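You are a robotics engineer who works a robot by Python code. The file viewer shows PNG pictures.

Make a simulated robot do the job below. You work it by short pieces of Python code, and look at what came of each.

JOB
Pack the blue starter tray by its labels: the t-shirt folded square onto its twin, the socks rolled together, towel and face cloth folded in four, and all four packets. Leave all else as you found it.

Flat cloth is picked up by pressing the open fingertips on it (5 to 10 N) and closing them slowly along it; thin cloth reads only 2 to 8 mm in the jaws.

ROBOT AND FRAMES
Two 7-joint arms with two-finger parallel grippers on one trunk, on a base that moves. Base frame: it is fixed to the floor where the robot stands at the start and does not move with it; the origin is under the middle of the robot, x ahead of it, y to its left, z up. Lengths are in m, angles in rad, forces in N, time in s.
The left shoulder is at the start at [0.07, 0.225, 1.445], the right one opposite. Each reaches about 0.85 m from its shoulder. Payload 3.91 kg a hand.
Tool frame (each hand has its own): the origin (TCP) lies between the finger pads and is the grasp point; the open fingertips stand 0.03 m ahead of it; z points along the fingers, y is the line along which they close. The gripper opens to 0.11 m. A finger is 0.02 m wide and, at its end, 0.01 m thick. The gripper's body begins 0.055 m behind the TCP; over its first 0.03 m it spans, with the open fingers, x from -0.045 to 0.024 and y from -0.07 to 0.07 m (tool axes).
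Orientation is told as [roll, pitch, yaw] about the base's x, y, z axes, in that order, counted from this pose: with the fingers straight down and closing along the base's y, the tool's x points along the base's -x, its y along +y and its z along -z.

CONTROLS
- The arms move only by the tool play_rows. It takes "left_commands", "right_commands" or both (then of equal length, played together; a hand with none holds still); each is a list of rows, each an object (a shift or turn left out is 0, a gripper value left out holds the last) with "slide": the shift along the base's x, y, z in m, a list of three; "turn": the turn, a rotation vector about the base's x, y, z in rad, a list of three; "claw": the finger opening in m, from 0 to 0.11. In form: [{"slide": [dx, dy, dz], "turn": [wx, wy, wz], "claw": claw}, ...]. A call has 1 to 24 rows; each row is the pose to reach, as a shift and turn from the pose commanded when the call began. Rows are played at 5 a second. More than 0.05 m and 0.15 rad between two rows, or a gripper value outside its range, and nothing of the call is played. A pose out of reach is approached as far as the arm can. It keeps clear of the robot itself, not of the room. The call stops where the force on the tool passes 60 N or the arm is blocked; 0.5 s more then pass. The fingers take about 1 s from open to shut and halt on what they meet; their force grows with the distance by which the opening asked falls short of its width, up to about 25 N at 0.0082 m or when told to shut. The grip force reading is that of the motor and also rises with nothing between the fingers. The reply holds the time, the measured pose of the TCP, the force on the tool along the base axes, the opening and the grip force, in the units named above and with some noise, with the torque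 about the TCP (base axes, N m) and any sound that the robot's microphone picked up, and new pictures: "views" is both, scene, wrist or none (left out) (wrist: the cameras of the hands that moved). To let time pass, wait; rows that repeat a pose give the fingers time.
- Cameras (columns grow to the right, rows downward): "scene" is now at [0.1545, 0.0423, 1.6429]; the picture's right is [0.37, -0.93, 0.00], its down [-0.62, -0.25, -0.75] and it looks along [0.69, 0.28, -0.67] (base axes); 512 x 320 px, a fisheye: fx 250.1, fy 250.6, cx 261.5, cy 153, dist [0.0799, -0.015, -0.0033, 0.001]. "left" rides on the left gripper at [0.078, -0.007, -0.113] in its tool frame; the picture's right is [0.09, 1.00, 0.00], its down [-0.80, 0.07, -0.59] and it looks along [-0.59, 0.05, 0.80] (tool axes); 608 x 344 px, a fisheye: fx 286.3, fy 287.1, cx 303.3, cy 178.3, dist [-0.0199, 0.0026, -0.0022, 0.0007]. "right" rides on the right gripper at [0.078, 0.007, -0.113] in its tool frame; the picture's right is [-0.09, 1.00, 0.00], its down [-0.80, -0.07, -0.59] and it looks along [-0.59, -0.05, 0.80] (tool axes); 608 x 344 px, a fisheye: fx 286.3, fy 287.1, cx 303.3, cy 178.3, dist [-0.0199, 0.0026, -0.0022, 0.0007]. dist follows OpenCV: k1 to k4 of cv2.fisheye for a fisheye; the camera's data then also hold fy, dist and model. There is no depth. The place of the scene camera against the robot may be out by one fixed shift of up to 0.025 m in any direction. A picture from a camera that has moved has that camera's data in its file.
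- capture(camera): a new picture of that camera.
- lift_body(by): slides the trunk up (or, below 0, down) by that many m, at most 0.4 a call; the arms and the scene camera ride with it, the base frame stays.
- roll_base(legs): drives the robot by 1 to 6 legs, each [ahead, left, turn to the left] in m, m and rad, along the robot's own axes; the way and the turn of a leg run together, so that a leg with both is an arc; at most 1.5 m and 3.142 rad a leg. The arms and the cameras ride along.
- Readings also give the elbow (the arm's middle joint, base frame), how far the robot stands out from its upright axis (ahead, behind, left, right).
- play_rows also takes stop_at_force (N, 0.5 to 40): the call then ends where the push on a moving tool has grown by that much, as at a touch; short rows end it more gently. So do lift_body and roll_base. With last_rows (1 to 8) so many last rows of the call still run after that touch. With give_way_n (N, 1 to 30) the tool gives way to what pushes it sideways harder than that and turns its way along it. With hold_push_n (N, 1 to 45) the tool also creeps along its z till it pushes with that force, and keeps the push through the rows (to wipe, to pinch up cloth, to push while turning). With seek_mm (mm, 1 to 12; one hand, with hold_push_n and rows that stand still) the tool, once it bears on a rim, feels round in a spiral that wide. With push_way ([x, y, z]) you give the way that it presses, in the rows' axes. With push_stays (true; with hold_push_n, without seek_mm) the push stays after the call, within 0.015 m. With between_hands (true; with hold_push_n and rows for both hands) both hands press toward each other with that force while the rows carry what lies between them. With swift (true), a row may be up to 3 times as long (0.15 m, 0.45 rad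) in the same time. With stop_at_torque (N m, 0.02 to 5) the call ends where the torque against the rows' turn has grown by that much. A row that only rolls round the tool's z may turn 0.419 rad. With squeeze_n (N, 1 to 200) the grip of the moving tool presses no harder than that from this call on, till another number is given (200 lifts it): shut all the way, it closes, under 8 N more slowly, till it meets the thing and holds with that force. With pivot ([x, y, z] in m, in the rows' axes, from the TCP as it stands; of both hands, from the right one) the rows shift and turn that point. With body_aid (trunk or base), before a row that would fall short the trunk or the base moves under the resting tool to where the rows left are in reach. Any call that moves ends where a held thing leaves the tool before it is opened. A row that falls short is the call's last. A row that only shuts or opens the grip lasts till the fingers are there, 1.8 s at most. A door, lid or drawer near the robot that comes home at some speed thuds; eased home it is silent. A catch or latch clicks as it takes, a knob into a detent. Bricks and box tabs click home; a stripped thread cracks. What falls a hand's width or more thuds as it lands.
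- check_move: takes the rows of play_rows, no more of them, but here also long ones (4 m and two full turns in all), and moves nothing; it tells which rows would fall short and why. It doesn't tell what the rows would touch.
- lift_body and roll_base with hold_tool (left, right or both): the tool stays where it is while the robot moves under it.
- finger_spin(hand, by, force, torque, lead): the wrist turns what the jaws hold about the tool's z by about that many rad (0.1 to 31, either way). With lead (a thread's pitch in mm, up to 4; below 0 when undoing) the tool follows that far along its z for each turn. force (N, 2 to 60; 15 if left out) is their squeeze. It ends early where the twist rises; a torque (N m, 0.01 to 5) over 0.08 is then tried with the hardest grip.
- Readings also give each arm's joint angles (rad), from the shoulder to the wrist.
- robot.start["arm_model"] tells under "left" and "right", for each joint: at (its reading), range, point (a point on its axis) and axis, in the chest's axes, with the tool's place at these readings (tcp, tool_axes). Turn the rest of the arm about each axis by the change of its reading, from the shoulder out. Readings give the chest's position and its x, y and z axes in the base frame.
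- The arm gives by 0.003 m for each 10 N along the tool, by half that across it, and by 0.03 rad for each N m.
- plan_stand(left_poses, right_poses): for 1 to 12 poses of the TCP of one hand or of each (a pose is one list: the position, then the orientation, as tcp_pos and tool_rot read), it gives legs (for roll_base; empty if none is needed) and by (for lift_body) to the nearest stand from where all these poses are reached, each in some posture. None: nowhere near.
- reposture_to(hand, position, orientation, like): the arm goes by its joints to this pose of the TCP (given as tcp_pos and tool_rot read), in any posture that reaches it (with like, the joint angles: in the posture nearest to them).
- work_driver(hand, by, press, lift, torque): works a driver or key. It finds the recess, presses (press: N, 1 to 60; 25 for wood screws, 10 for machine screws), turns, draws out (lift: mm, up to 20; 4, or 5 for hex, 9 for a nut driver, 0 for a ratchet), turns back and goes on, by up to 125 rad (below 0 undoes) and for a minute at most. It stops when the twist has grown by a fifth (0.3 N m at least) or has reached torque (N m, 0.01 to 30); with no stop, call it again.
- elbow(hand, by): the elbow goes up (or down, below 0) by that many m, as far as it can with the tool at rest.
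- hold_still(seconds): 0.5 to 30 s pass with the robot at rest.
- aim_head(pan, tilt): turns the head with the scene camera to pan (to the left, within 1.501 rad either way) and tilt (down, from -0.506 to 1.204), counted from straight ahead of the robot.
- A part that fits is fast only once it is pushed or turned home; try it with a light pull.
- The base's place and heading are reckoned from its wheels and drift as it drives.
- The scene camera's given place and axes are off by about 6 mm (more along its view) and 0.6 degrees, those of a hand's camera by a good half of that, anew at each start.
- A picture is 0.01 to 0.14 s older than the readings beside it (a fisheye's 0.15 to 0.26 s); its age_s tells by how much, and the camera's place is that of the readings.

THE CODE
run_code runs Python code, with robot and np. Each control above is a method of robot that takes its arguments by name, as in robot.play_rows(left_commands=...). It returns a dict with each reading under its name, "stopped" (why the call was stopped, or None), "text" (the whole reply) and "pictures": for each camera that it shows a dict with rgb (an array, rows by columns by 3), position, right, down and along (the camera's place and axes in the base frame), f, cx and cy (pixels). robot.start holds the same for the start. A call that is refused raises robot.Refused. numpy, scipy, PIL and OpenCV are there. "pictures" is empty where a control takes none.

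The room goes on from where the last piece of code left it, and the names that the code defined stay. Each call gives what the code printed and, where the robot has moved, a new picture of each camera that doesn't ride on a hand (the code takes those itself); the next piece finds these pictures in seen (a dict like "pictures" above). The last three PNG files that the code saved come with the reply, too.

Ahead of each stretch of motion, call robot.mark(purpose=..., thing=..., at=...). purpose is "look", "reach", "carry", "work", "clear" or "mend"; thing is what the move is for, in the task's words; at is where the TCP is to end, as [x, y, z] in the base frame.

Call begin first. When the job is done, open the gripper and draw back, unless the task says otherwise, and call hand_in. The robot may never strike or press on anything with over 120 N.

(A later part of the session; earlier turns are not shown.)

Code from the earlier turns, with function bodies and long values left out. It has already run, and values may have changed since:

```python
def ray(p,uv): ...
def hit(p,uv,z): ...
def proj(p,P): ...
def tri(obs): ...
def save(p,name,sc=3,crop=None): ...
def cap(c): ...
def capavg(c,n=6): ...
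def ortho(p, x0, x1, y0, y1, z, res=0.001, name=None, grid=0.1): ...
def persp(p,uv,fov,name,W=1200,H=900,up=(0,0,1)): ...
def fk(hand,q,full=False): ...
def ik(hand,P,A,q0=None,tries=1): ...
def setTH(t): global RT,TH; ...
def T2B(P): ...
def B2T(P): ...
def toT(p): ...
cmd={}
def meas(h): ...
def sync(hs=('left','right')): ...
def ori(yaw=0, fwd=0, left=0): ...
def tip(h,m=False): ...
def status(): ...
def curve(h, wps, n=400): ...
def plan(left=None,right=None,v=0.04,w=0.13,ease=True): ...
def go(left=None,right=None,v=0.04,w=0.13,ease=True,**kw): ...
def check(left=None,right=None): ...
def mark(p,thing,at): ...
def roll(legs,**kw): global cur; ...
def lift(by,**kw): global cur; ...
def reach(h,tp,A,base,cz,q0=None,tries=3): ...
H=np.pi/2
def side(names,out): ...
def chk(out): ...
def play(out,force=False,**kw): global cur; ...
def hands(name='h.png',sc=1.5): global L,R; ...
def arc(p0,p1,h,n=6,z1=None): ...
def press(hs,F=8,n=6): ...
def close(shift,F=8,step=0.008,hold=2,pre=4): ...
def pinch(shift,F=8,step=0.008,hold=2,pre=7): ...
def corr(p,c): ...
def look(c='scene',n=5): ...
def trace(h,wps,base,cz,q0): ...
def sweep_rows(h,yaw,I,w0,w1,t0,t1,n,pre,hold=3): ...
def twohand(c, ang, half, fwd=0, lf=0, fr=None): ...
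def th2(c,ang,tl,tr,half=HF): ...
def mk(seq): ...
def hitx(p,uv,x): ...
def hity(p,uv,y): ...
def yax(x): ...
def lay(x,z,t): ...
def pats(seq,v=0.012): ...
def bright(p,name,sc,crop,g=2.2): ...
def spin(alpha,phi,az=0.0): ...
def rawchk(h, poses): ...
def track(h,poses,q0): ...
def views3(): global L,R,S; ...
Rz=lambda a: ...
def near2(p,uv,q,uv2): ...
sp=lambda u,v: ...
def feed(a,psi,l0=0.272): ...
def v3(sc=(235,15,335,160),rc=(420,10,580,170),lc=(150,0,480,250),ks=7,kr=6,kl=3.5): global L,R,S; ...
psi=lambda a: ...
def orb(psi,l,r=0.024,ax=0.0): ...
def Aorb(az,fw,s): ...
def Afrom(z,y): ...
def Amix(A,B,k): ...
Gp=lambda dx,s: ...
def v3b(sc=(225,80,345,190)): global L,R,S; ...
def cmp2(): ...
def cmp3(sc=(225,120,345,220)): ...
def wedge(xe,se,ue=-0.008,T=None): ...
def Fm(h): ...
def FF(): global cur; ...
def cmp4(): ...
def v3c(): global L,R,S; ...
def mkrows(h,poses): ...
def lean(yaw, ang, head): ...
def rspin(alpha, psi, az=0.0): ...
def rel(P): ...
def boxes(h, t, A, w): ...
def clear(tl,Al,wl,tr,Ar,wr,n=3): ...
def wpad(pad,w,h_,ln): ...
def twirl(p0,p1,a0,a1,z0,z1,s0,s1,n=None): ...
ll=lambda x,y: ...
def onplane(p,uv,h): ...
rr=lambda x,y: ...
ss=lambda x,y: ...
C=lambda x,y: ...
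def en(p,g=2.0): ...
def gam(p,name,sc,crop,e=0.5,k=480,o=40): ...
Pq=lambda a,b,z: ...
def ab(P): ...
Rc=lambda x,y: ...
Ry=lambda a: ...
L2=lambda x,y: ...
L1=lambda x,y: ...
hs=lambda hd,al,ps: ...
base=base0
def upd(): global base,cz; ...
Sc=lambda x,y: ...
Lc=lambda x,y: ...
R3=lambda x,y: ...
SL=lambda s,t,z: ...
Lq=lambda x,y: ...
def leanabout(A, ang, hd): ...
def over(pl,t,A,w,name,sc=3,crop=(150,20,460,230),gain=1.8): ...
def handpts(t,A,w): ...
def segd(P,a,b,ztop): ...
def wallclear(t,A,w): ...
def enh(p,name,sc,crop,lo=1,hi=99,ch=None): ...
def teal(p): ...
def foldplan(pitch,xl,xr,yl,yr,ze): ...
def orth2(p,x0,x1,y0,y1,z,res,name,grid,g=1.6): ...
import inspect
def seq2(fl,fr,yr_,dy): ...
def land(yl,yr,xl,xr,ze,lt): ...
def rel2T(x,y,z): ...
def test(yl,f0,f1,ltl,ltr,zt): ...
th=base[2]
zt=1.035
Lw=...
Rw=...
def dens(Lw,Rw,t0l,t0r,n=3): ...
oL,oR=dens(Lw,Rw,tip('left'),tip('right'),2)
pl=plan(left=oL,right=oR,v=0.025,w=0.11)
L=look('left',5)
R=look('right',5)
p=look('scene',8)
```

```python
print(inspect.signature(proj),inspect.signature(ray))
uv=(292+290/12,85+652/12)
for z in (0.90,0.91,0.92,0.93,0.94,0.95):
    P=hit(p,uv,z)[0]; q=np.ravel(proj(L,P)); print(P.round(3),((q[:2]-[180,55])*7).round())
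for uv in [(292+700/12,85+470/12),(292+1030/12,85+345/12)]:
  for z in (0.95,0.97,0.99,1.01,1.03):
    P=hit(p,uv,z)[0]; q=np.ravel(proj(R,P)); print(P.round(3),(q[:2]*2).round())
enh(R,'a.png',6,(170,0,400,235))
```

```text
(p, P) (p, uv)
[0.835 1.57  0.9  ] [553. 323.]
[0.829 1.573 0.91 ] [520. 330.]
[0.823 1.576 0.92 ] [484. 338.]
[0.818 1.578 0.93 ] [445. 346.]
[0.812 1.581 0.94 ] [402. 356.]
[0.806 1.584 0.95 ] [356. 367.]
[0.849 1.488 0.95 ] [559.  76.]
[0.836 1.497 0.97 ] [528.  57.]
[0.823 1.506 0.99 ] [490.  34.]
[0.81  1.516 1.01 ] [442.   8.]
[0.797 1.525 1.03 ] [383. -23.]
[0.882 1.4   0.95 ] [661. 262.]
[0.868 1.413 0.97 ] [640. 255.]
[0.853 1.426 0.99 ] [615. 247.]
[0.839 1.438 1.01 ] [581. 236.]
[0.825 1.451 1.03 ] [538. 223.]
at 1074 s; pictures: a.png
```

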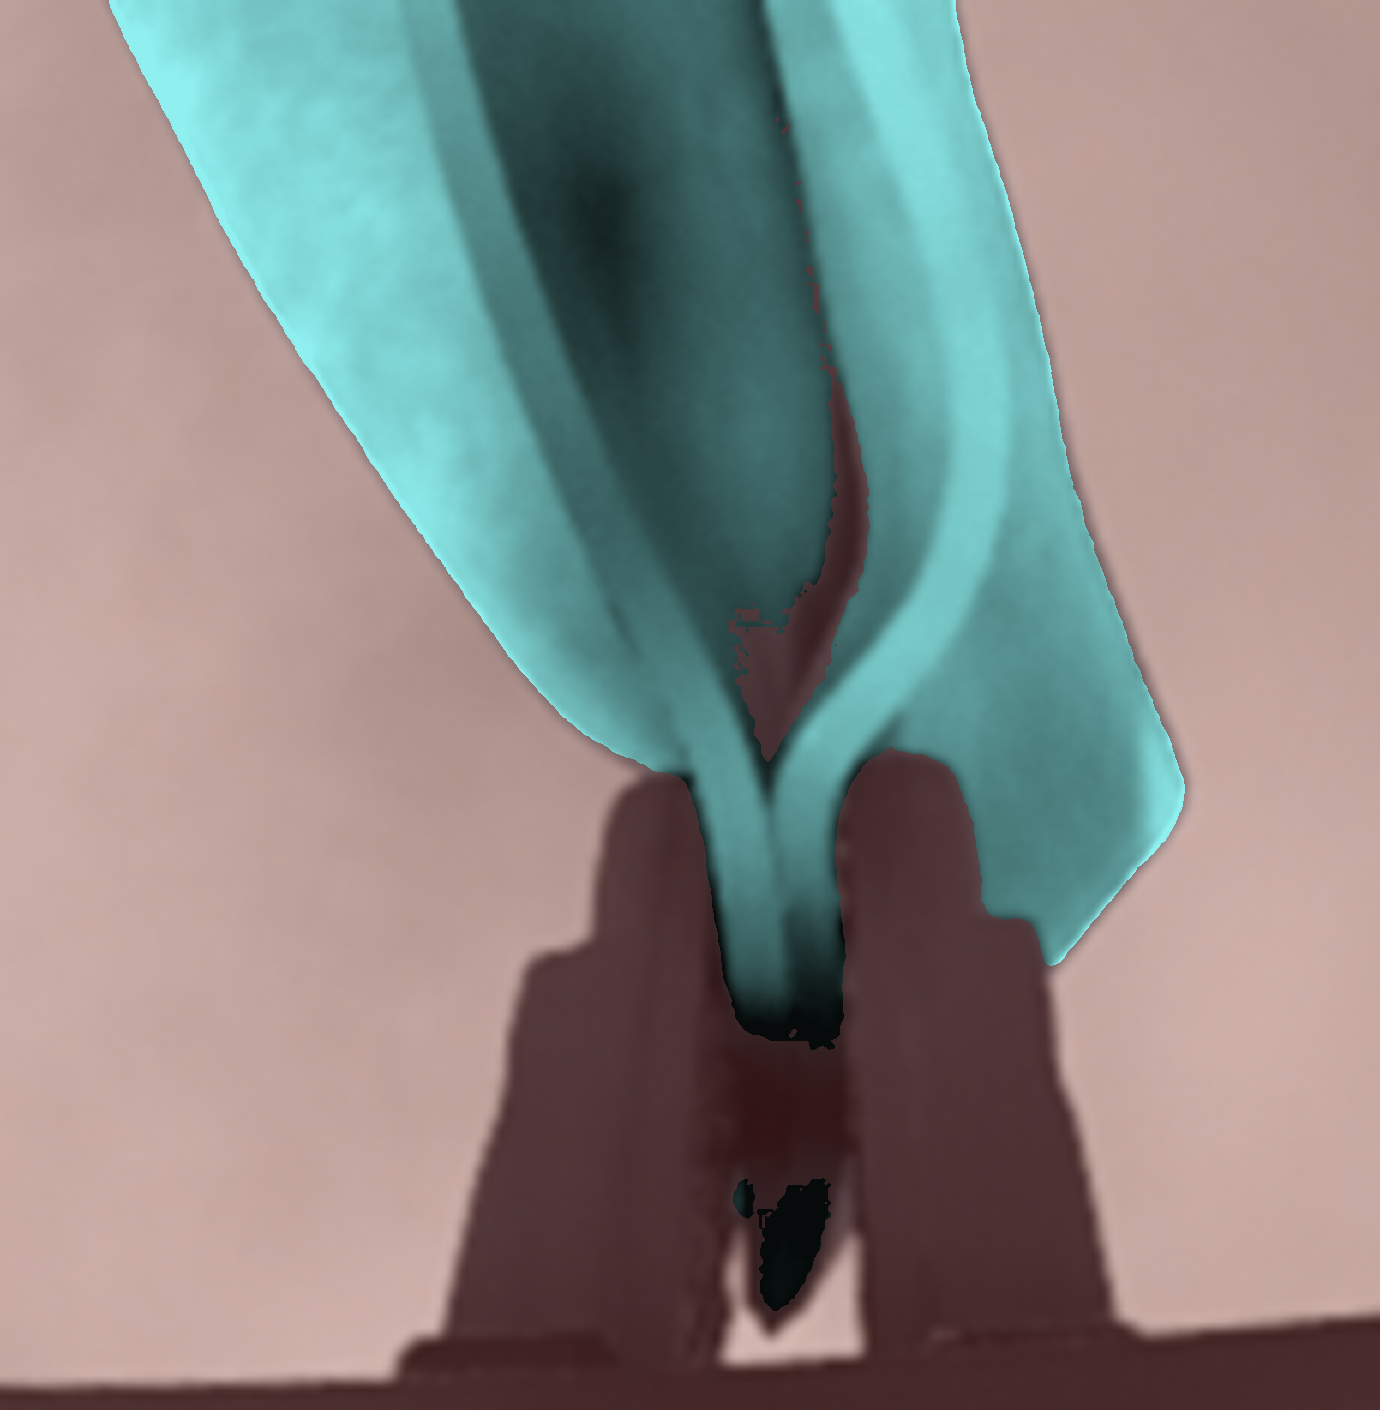

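```python
def both(x,yl,z,f,ltl=0.03,ltr=0.12,d=0.16):
    return (np.array([x,yl,z]),ori(3*H-0.03,f,ltl),None),(np.array([x-0.005,yl-d,z]),ori(3*H-0.03,f,ltr),None)
W=[both(0.78,1.66,1.0,0.2),both(0.735,1.73,0.955,0.1),both(0.755,1.735,0.928,0.0),both(0.82,1.735,0.912,-0.1),both(0.875,1.73,0.885,-0.2),both(0.915,1.725,0.85,-0.25)]
pl=plan(left=[w_[0] for w_ in W],right=[w_[1] for w_ in W],v=0.02,w=0.1)
print(len(pl['left']),chk(pl))
```

```text
22 every row is in reach
at 1074 s; pictures: scene
```

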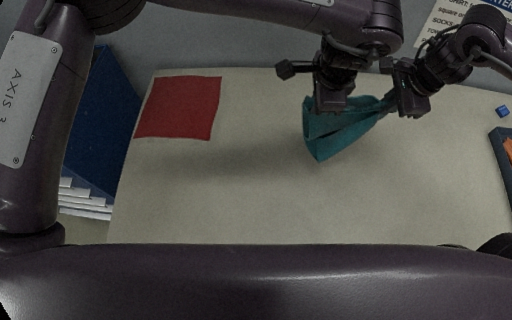

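```python
mark('mend','towel',np.array([0.915,1.725,0.85]))
pl=plan(left=[w_[0] for w_ in W[:4]],right=[w_[1] for w_ in W[:4]],v=0.02,w=0.1)
play(pl); status()
L=look('left',3); R=look('right',3); p=look('scene',4)
bright(L,'b.png',2,None,1.5); bright(R,'c.png',2,None,1.3); bright(p,'a.png',6,(190,80,390,220),1.6)
```

```text
left tip [0.8204 1.7342 0.9093] z [-0.1   0.03 -0.99] y [ 0.99 -0.04 -0.1 ] w 0.0137 gf 19.0 F [-1.5 -0.1 -0.2] elb [0.76 1.97 1.34] q [ 1.78  0.15 -2.12  1.61 -1.08  0.28  1.44]
right tip [0.8152 1.5735 0.9091] z [-0.1   0.12 -0.99] y [ 0.99 -0.03 -0.1 ] w 0.0094 gf 20.0 F [-2.7 -1.   0.2] elb [0.69 1.33 1.33] q [ 1.77  0.64 -2.12  1.82 -1.05  0.19 -1.98]
base [0.38  1.727] -0.029 chest z 1.2866 t 1078.6 stopped None
EXTRA ["left joints allow a turn about the tool's z of: [4.712, -1.745]", "right joints allow a turn about the tool's z of: [5.061, -1.222]"]
at 1079 s; pictures: scene, b.png, c.png, a.png
```

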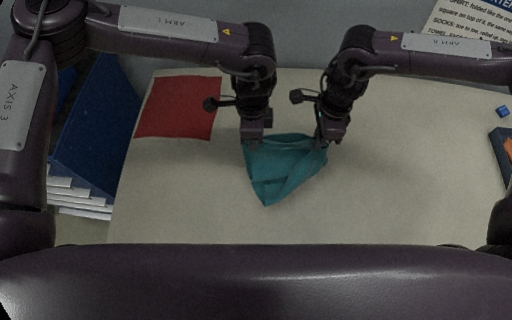

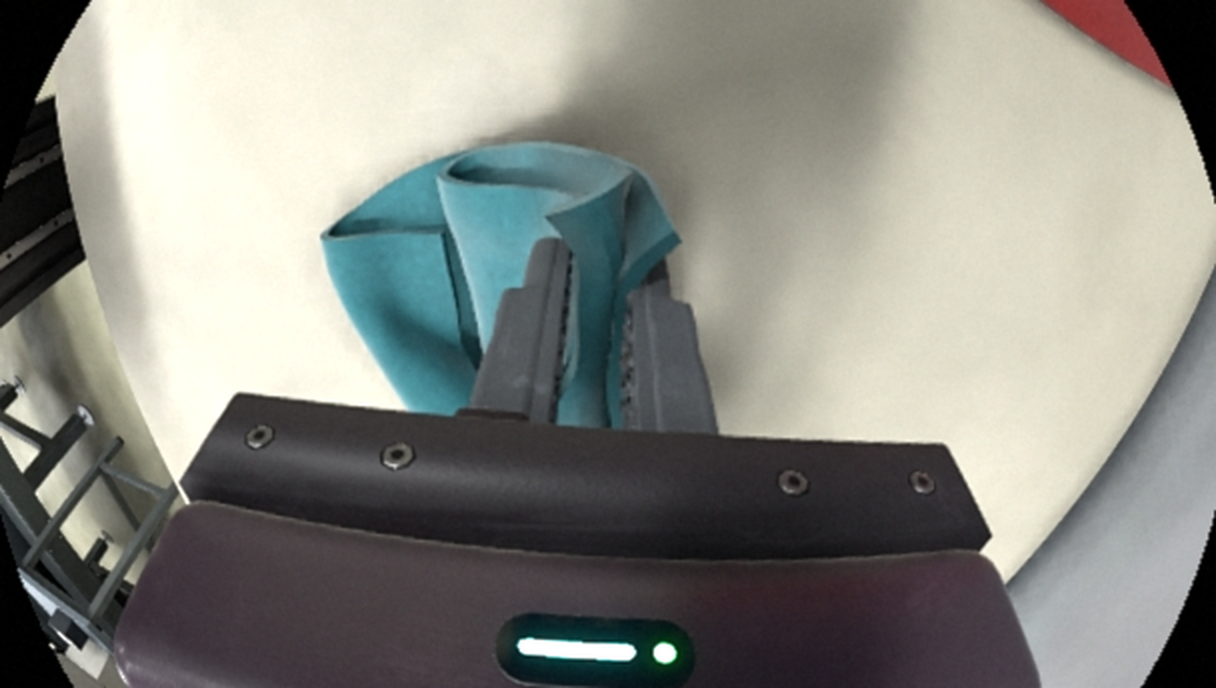

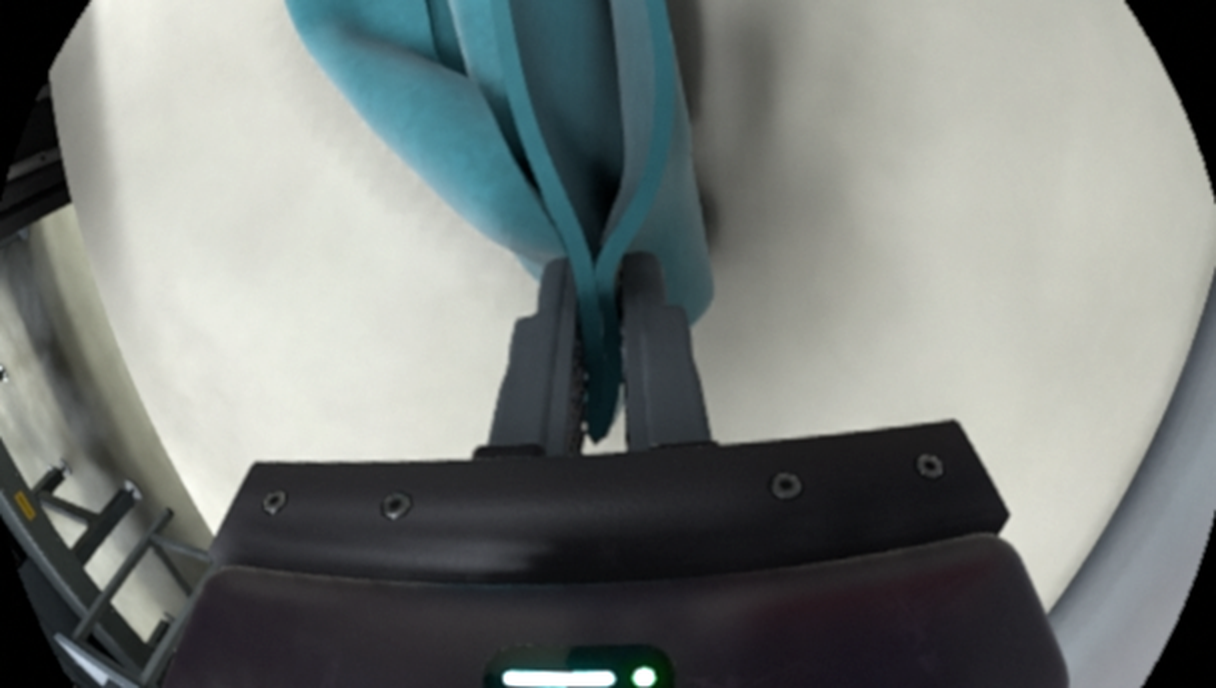

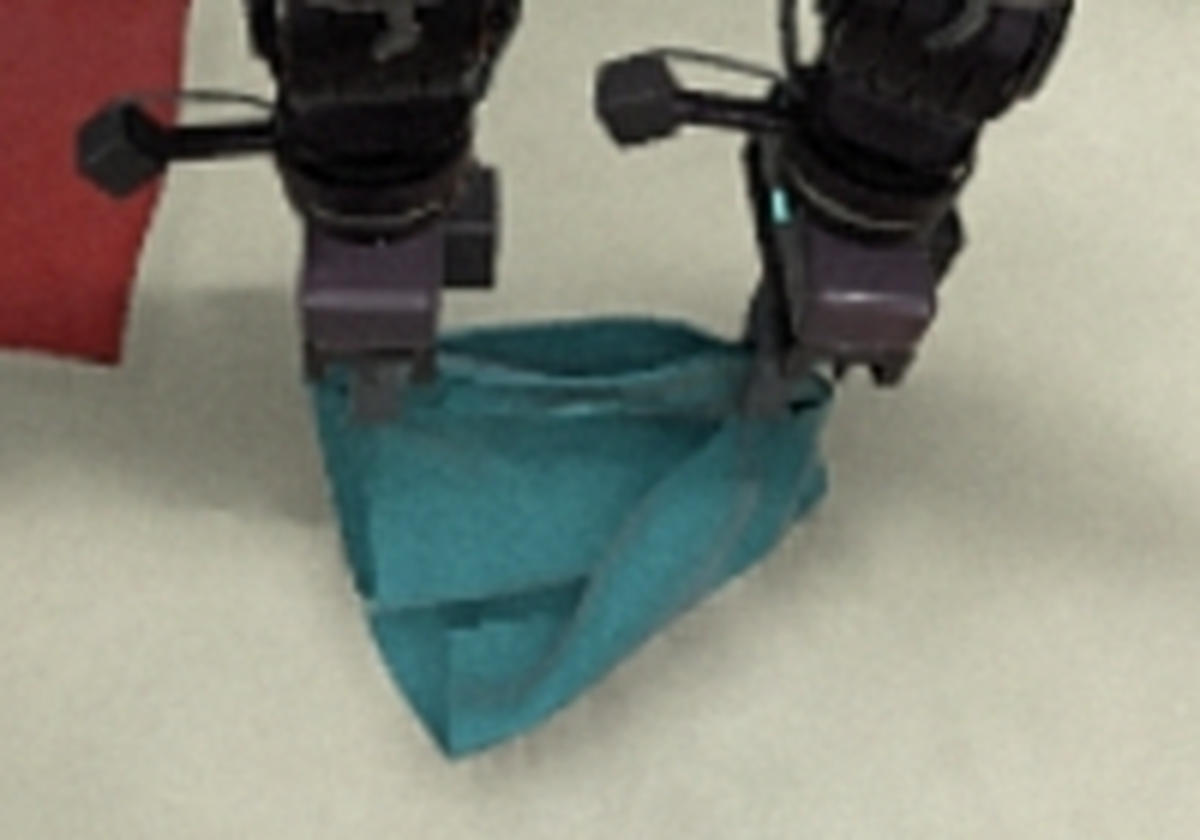

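```python
W2=[both(0.87,1.732,0.902,-0.15),both(0.905,1.728,0.88,-0.2),both(0.93,1.725,0.848,-0.2)]
pl=plan(left=[w_[0] for w_ in W2],right=[w_[1] for w_ in W2],v=0.018,w=0.1)
print(chk(pl)); play(pl); status()
L=look('left',3); R=look('right',3); p=look('scene',4)
bright(L,'b.png',2,None,1.5); bright(R,'c.png',2,None,1.3); orth2(p,0.68,1.02,1.48,1.86,0.835,0.0004,'a.png',0.02,1.6)
```

```text
every row is in reach
left tip [0.9299 1.7238 0.8453] z [-0.2   0.04 -0.98] y [ 0.98 -0.03 -0.2 ] w 0.0133 gf 18.1 F [-1.7  2.6 -0.7] elb [0.74 1.86 1.25] q [ 1.49 -0.24 -2.35  0.62 -1.15  0.69  0.96]
right tip [0.9252 1.5633 0.8462] z [-0.2   0.11 -0.97] y [ 0.98 -0.02 -0.2 ] w 0.0094 gf 19.5 F [-1.5  1.2  4.7] elb [0.74 1.43 1.28] q [ 1.58  0.27 -2.23  1.05 -1.04  0.53 -2.29]
base [0.38  1.727] -0.029 chest z 1.2873 t 1081.6 stopped None
EXTRA ["left joints allow a turn about the tool's z of: [4.189, -1.047]", "right joints allow a turn about the tool's z of: [5.585, -0.873]"]
at 1082 s; pictures: scene, b.png, c.png, a.png
```

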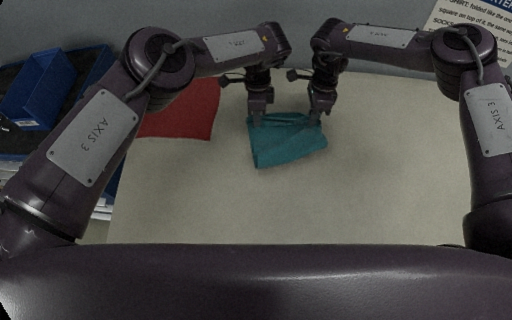

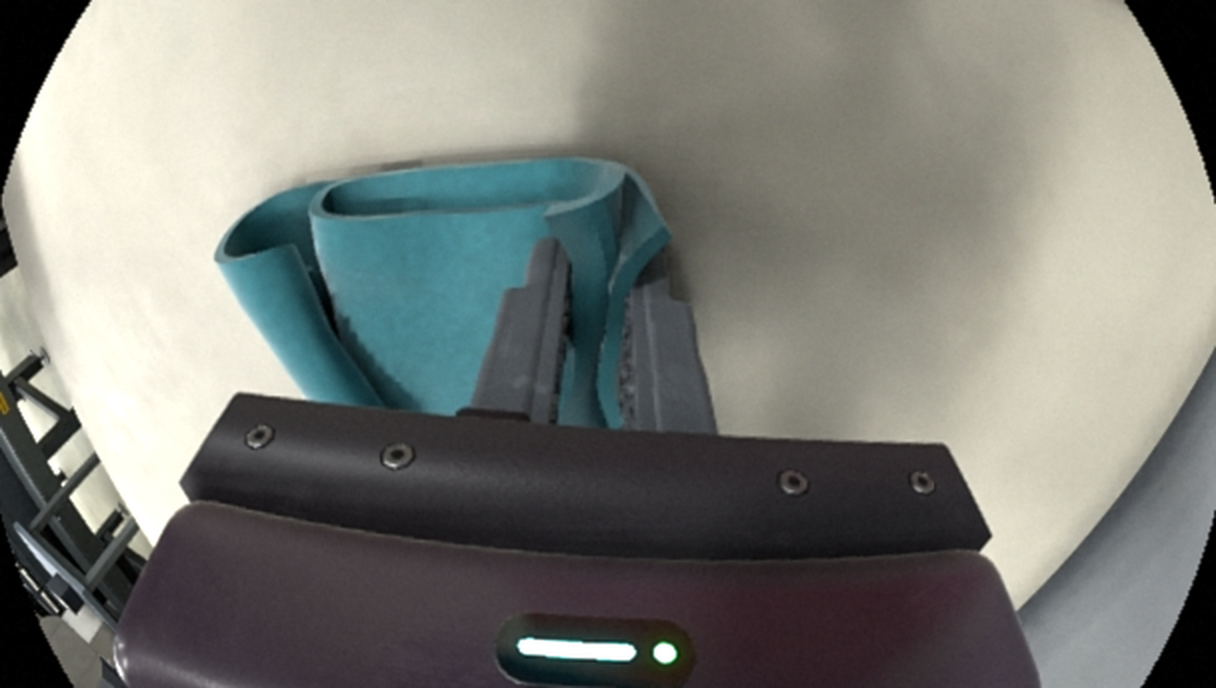

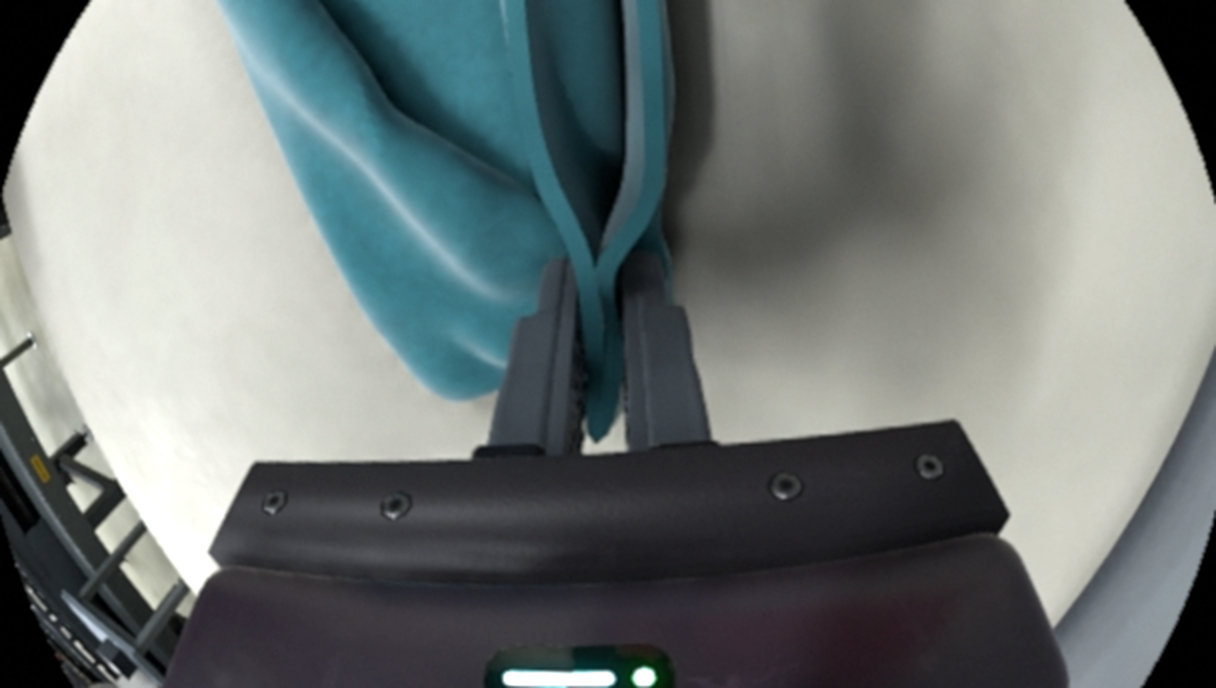

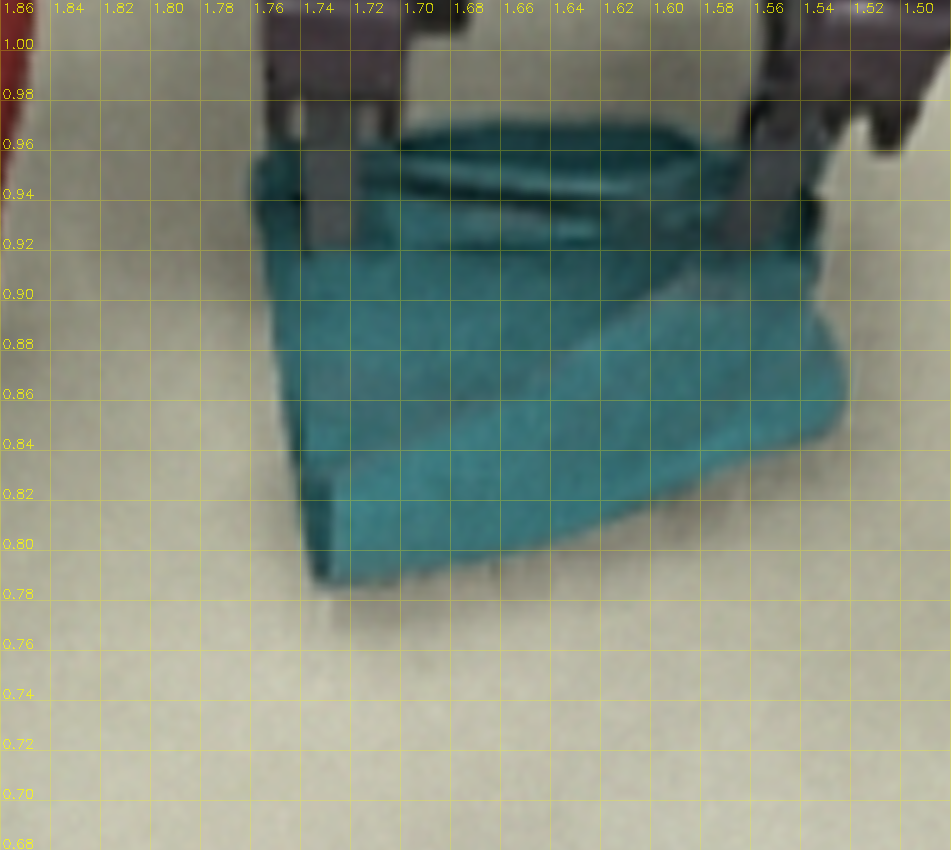

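```python
l0,r0=both(0.935,1.725,0.85,-0.1); r0=(np.array([0.945,1.565,0.865]),r0[1],None)
l1=(np.array([0.945,1.725,0.848]),both(0,0,0,0.0)[0][1],None); r1=(np.array([0.957,1.565,0.856]),both(0,0,0,0.0)[1][1],None)
pl=plan(left=[l0,l1],right=[r0,r1],v=0.012); print(chk(pl)); play(pl); status()
Al=both(0,0,0,0.1)[0][1]; Ar=both(0,0,0,0.1)[1][1]
tl=l1[0]; tr=r1[0]
pl=plan(left=[(tl+[0.012,0,0.001],None,0.036),(tl+[0.026,0,0.006],Al,0.06),(tl+[0.03,0,0.03],Al,0.06),(tl+[0.0,0,0.07],Al,0.05)],
        right=[(tr+[0.012,0,0.001],None,0.034),(tr+[0.026,0,0.006],Ar,0.06),(tr+[0.03,0,0.03],Ar,0.06),(tr+[0.0,-0.02,0.07],Ar,0.05)],v=0.012)
print(chk(pl)); play(pl); status()
L=look('left',3); R=look('right',3); p=look('scene',4)
bright(L,'b.png',2,None,1.5); bright(R,'c.png',2,None,1.3); orth2(p,0.72,1.06,1.48,1.86,0.835,0.0004,'a.png',0.02,1.6)
```

```text
every row is in reach
left tip [0.9444 1.724  0.8457] z [-0.    0.03 -1.  ] y [ 1.   -0.03 -0.  ] w 0.0133 gf 18.7 F [-2.1  0.3 -0.1] elb [0.76 1.9  1.27] q [ 1.55 -0.08 -2.19  0.95 -1.06  0.32  1.1 ]
right tip [0.9566 1.5631 0.8533] z [ 0.    0.11 -0.99] y [ 1.   -0.03 -0.  ] w 0.0094 gf 19.9 F [-2.6  0.8  0.8] elb [0.73 1.4  1.29] q [ 1.61  0.36 -2.18  1.19 -0.92  0.32 -2.23]
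base [0.38  1.727] -0.029 chest z 1.2873 t 1083.6 stopped None
EXTRA ["left joints allow a turn about the tool's z of: [4.363, -2.269]", "right joints allow a turn about the tool's z of: [5.585, -1.047]"]
every row is in reach
left tip [0.9449 1.7243 0.9154] z [ 0.09  0.03 -1.  ] y [ 0.99 -0.04  0.09] w 0.0515 gf 0.1 F [-1.4  1.4  1.6] elb [0.76 1.94 1.32] q [ 1.7   0.04 -2.09  1.21 -1.13  0.2   1.19]
right tip [0.9572 1.5429 0.9226] z [ 0.1   0.12 -0.99] y [ 0.99 -0.04  0.1 ] w 0.0507 gf 0.1 F [-0.2 -1.2  0.3] elb [0.71 1.35 1.33] q [ 1.77  0.54 -2.15  1.44 -0.96  0.22 -2.2 ]
base [0.38  1.727] -0.029 chest z 1.2873 t 1086.0 stopped None
EXTRA ["left joints allow a turn about the tool's z of: [4.538, -2.094]", "right joints allow a turn about the tool's z of: [5.411, -1.047]"]
at 1086 s; pictures: scene, b.png, c.png, a.png
```

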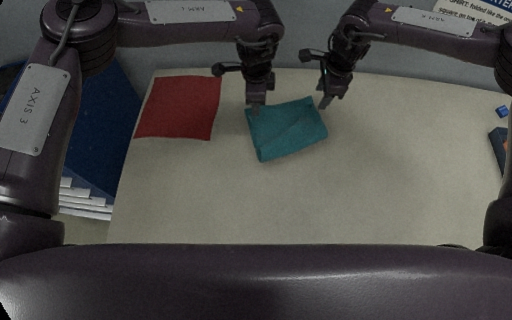

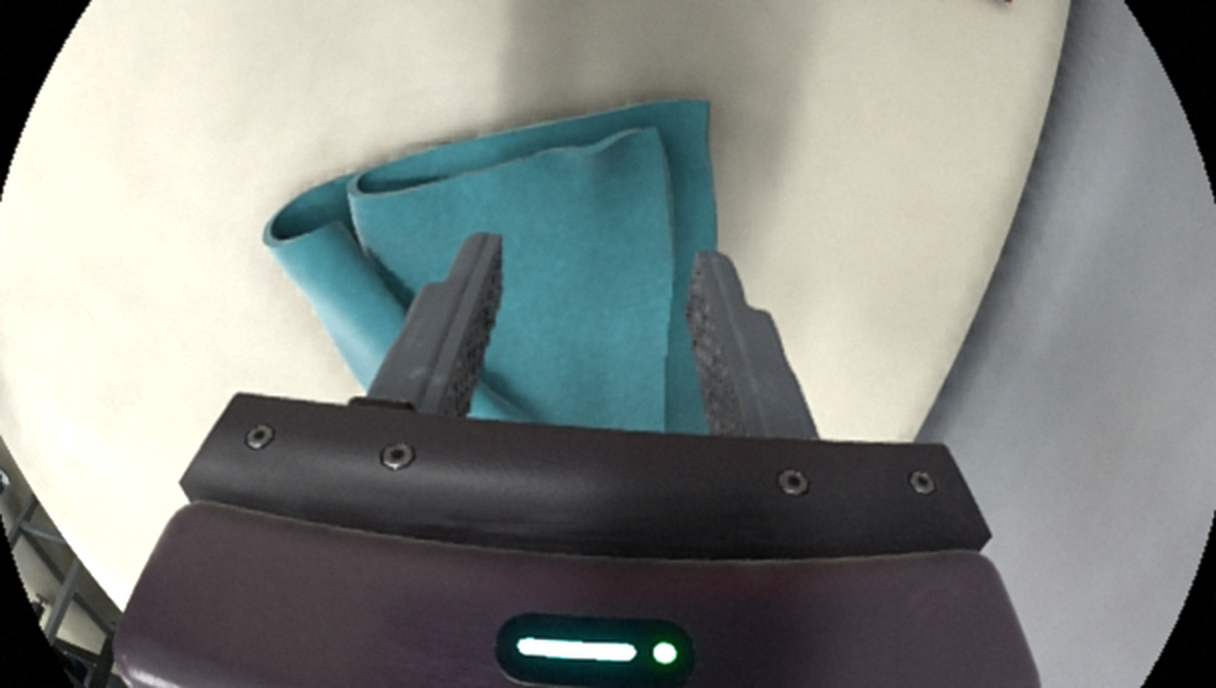

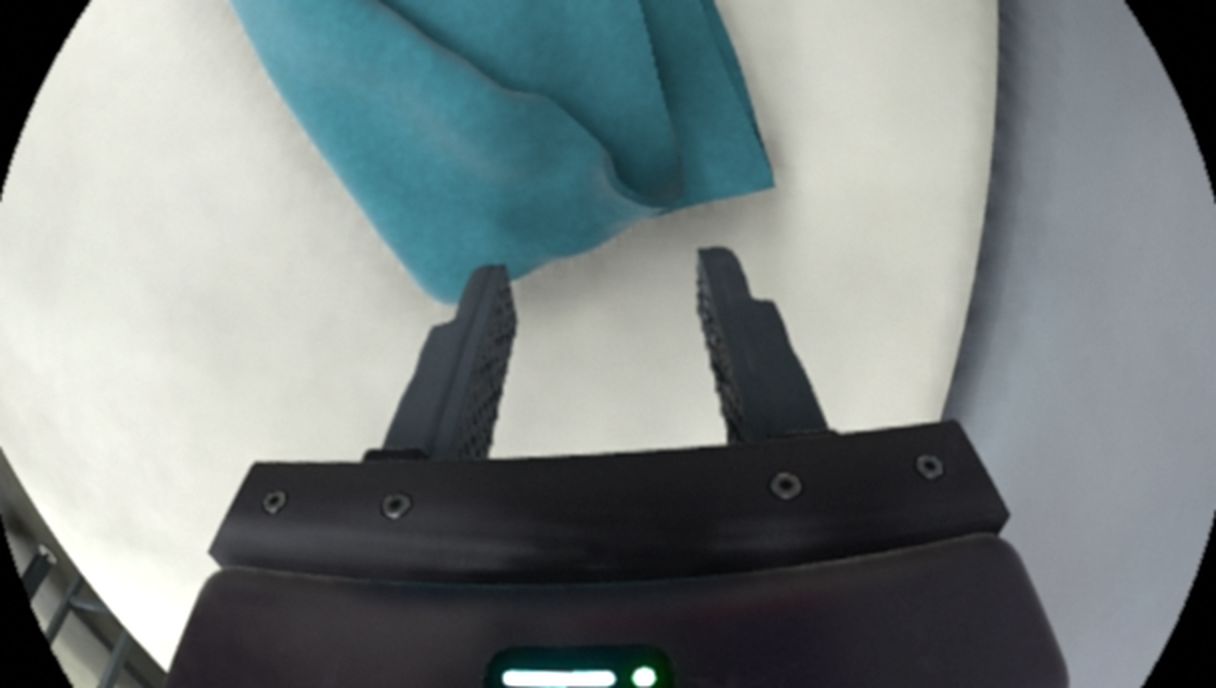

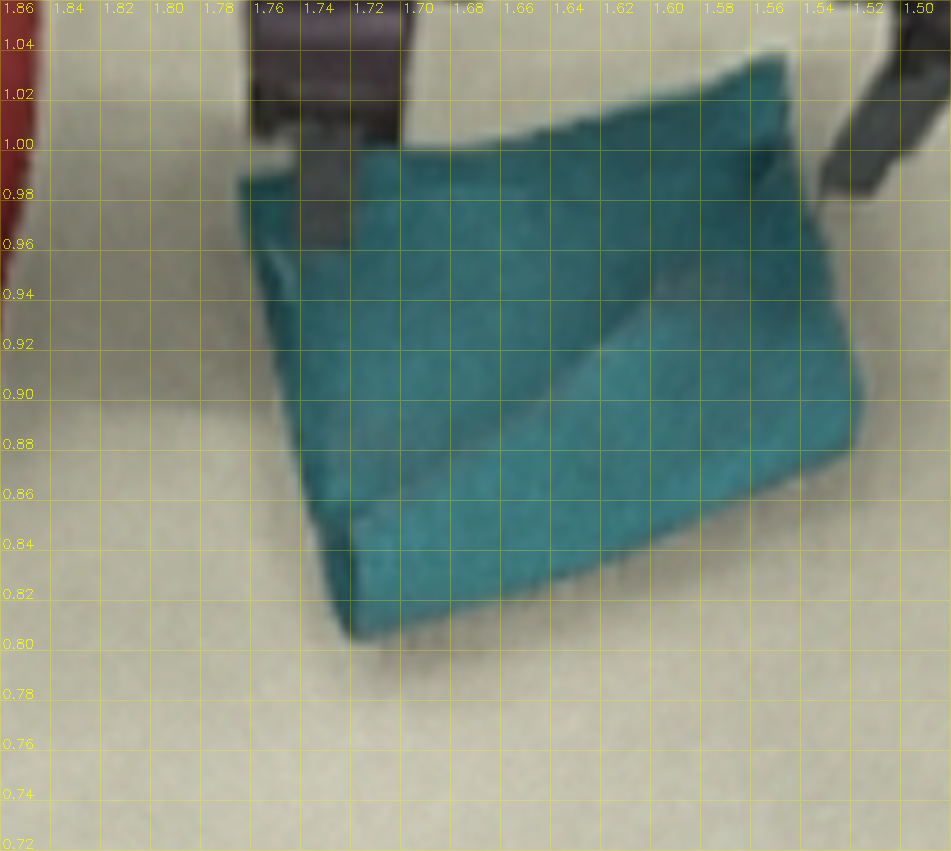

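```python
L=look('left',6); R=look('right',6); p=look('scene',10)
enh(L,'a.png',10,(122,70,242,190)); enh(R,'b.png',5,(110,0,400,160)); enh(p,'c.png',12,(238,90,335,170))
```

```text
at 1086 s; pictures: a.png, b.png, c.png
```

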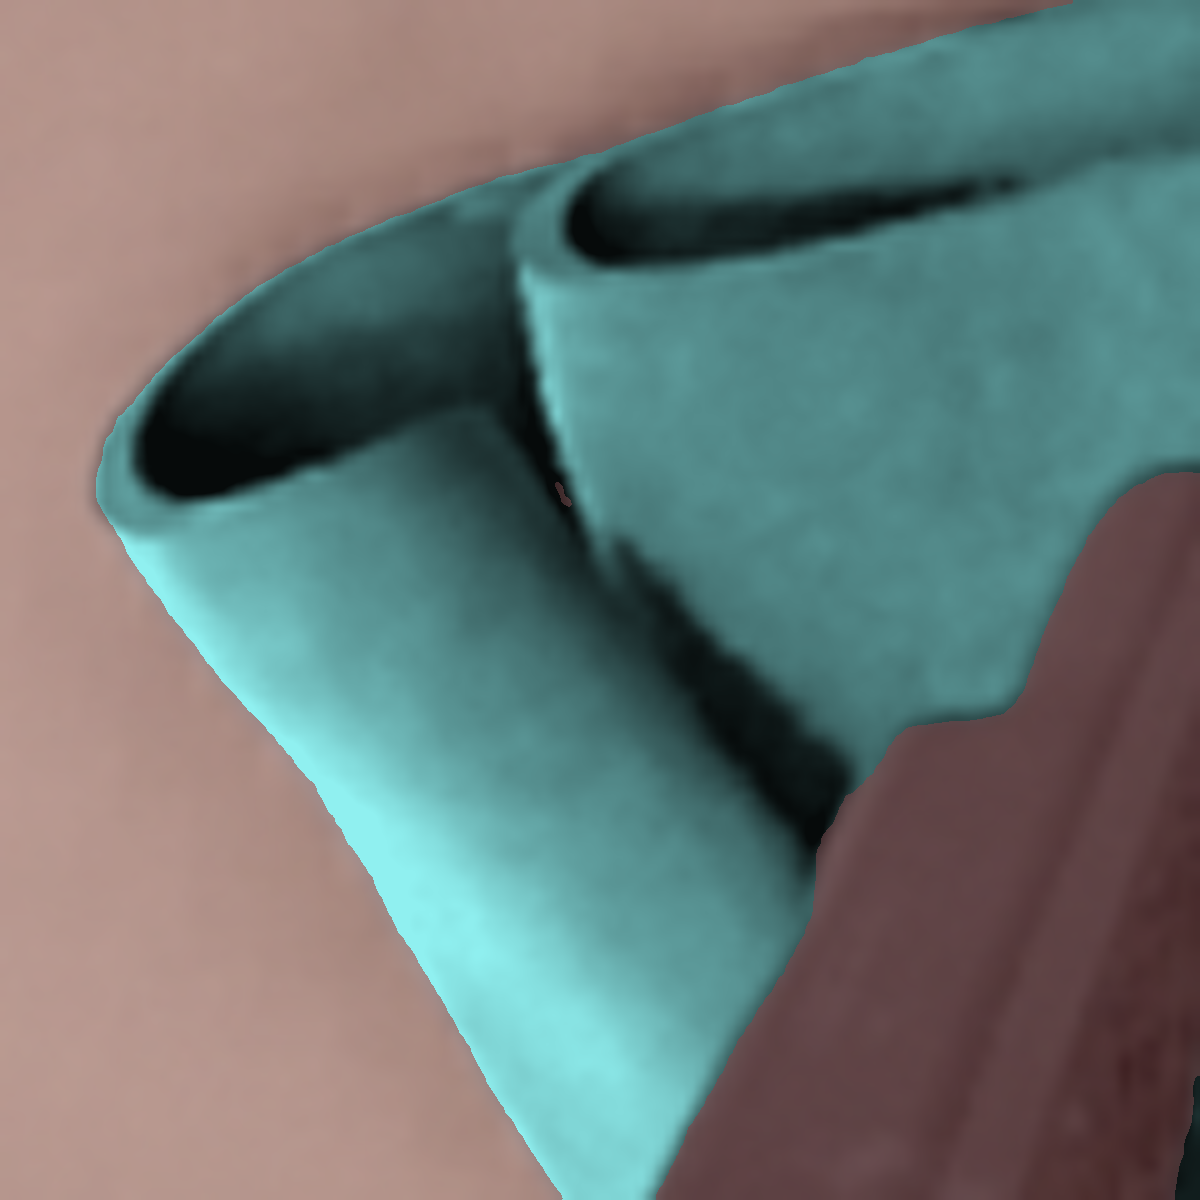

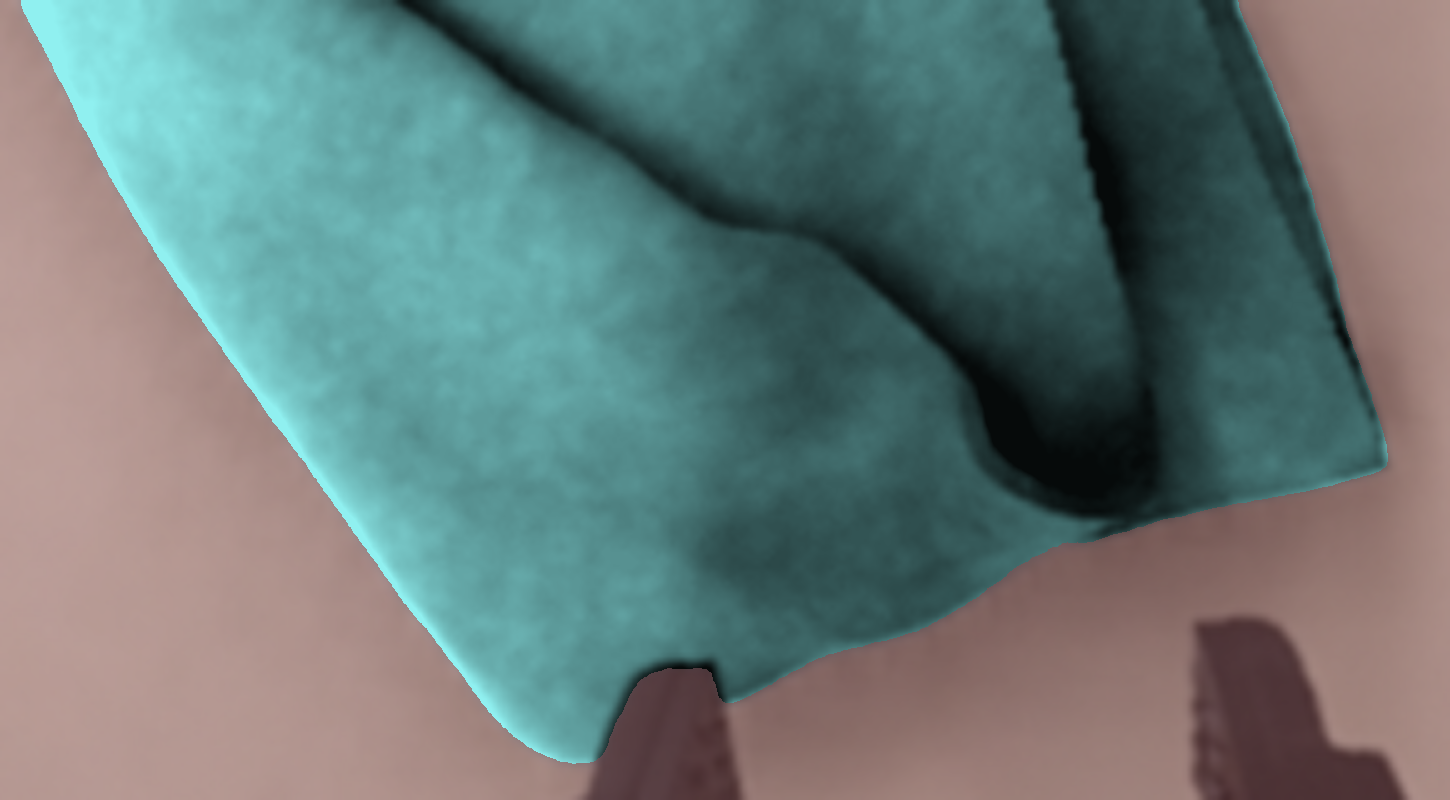

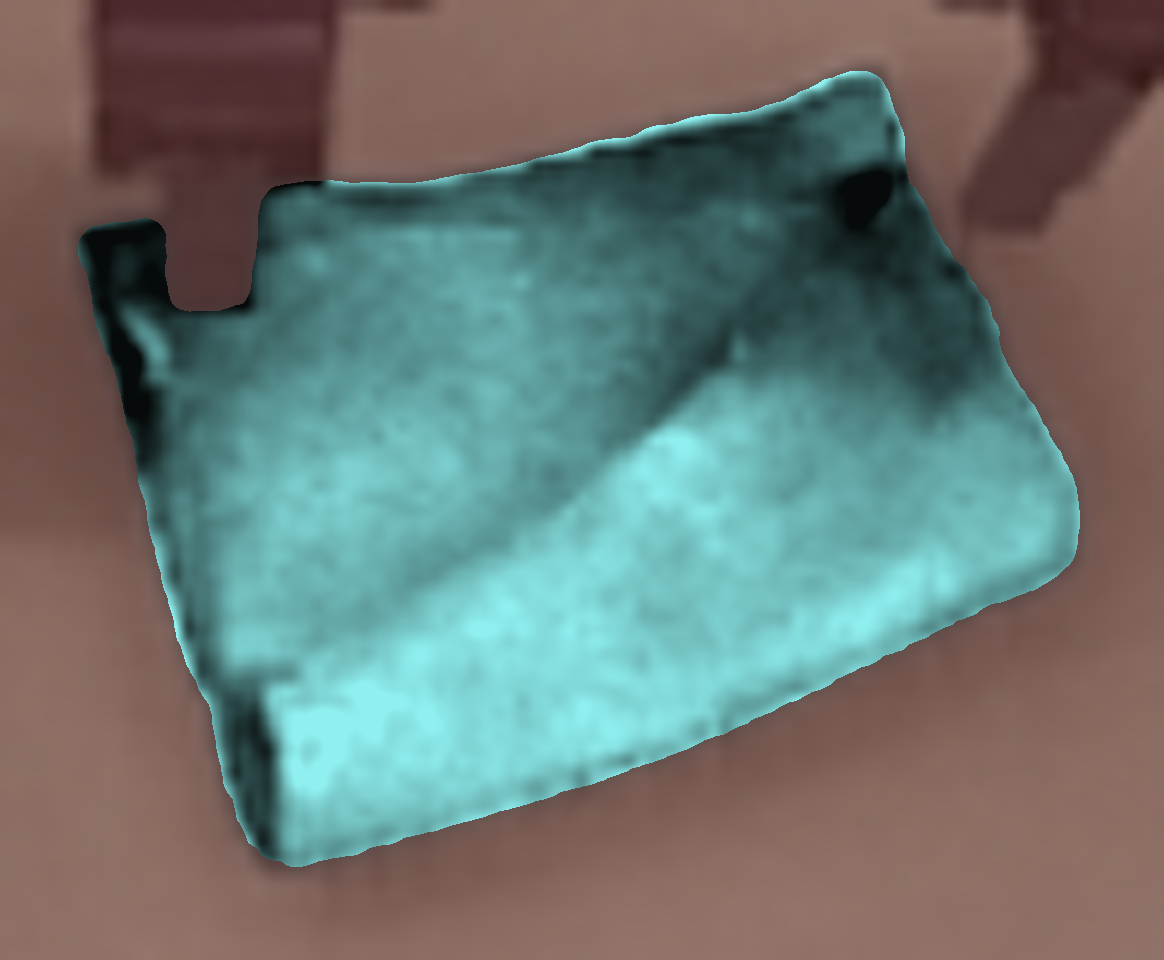

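```python
Al=ori(3*H+0.15,0.08,0.0); Ar=ori(3*H+0.15,0.08,0.10)
a=np.array([0.935,1.722,0.838]); b=np.array([0.972,1.582,0.842])
print(clear(a,Al,0.04,b,Ar,0.04,1))
pl=plan(left=[(a+[0,0,0.03],Al,0.04),(a,Al,0.04)],right=[(b+[0,0,0.03],Ar,0.04),(b,Ar,0.04)],v=0.025)
print(chk(pl))
mark('mend','towel',np.array([0.80,1.745,0.835]))
play(pl); status()
Al2=ori(3*H-0.03,0.05,0.0); Ar2=ori(3*H-0.03,0.05,0.10)
a2=np.array([0.80,1.765,0.838]); b2=np.array([0.806,1.62,0.842])
pl=plan(left=[(a,Al,None),(a2,Al2,None)],right=[(b,Ar,None),(b2,Ar2,None)],v=0.018)
for h in pl: pl[h]=[(cmd[h][0],cmd[h][1],None)]*3+pl[h]
print(chk(pl),len(pl['left']))
```

```text
[(0.016, 'Lbody', 'Rcam')]
every row is in reach
left tip [0.9346 1.7216 0.8352] z [ 0.07  0.   -1.  ] y [0.99 0.14 0.07] w 0.0406 gf 0.0 F [-1.1 -0.4  1.2] elb [0.76 1.93 1.26] q [ 1.53  0.02 -2.12  1.1  -1.02  0.13  1.32]
right tip [0.9718 1.5801 0.839 ] z [ 0.08  0.1  -0.99] y [0.99 0.14 0.09] w 0.0398 gf 0.0 F [-0.7 -1.8  2.3] elb [0.74 1.41 1.28] q [ 1.59  0.31 -2.21  1.18 -0.85  0.24 -2.35]
base [0.38  1.727] -0.029 chest z 1.2878 t 1087.9 stopped None
EXTRA ["left joints allow a turn about the tool's z of: [4.538, -2.094]", "right joints allow a turn about the tool's z of: [6.283, -0.873]"]
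every row is in reach 14
at 1088 s; pictures: scene
```

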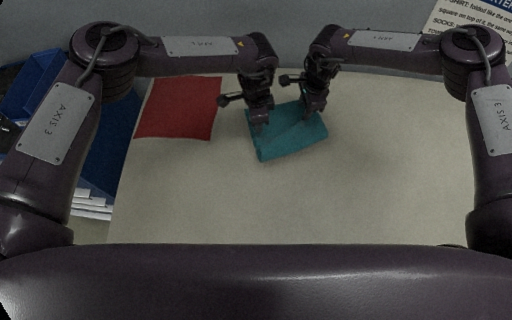

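```python
play(pl,hold_push_n=4); sync(); status()
L=look('left',3); R=look('right',3); p=look('scene',4)
bright(L,'b.png',2,None,1.5); bright(R,'c.png',2,None,1.3); orth2(p,0.62,0.96,1.50,1.88,0.835,0.0004,'a.png',0.02,1.6)
```

```text
left tip [0.801  1.7638 0.8309] z [ 0.05 -0.01 -1.  ] y [ 1.   -0.03  0.05] w 0.0402 gf 0.2 F [-1.3  1.   6.4] elb [0.75 2.01 1.27] q [ 1.56  0.29 -2.11  1.72 -1.02 -0.14  1.4 ]
right tip [0.8068 1.6188 0.8351] z [ 0.05  0.09 -0.99] y [ 1.   -0.03  0.05] w 0.0394 gf 0.1 F [ 0.4 -1.   5. ] elb [0.71 1.36 1.28] q [ 1.58  0.51 -2.13  1.81 -0.92 -0.14 -1.89]
base [0.38  1.727] -0.029 chest z 1.2879 t 1091.2 stopped None
EXTRA ["left joints allow a turn about the tool's z of: [4.712, -1.745]", "right joints allow a turn about the tool's z of: [5.236, -1.222]"]
at 1091 s; pictures: scene, b.png, c.png, a.png
```

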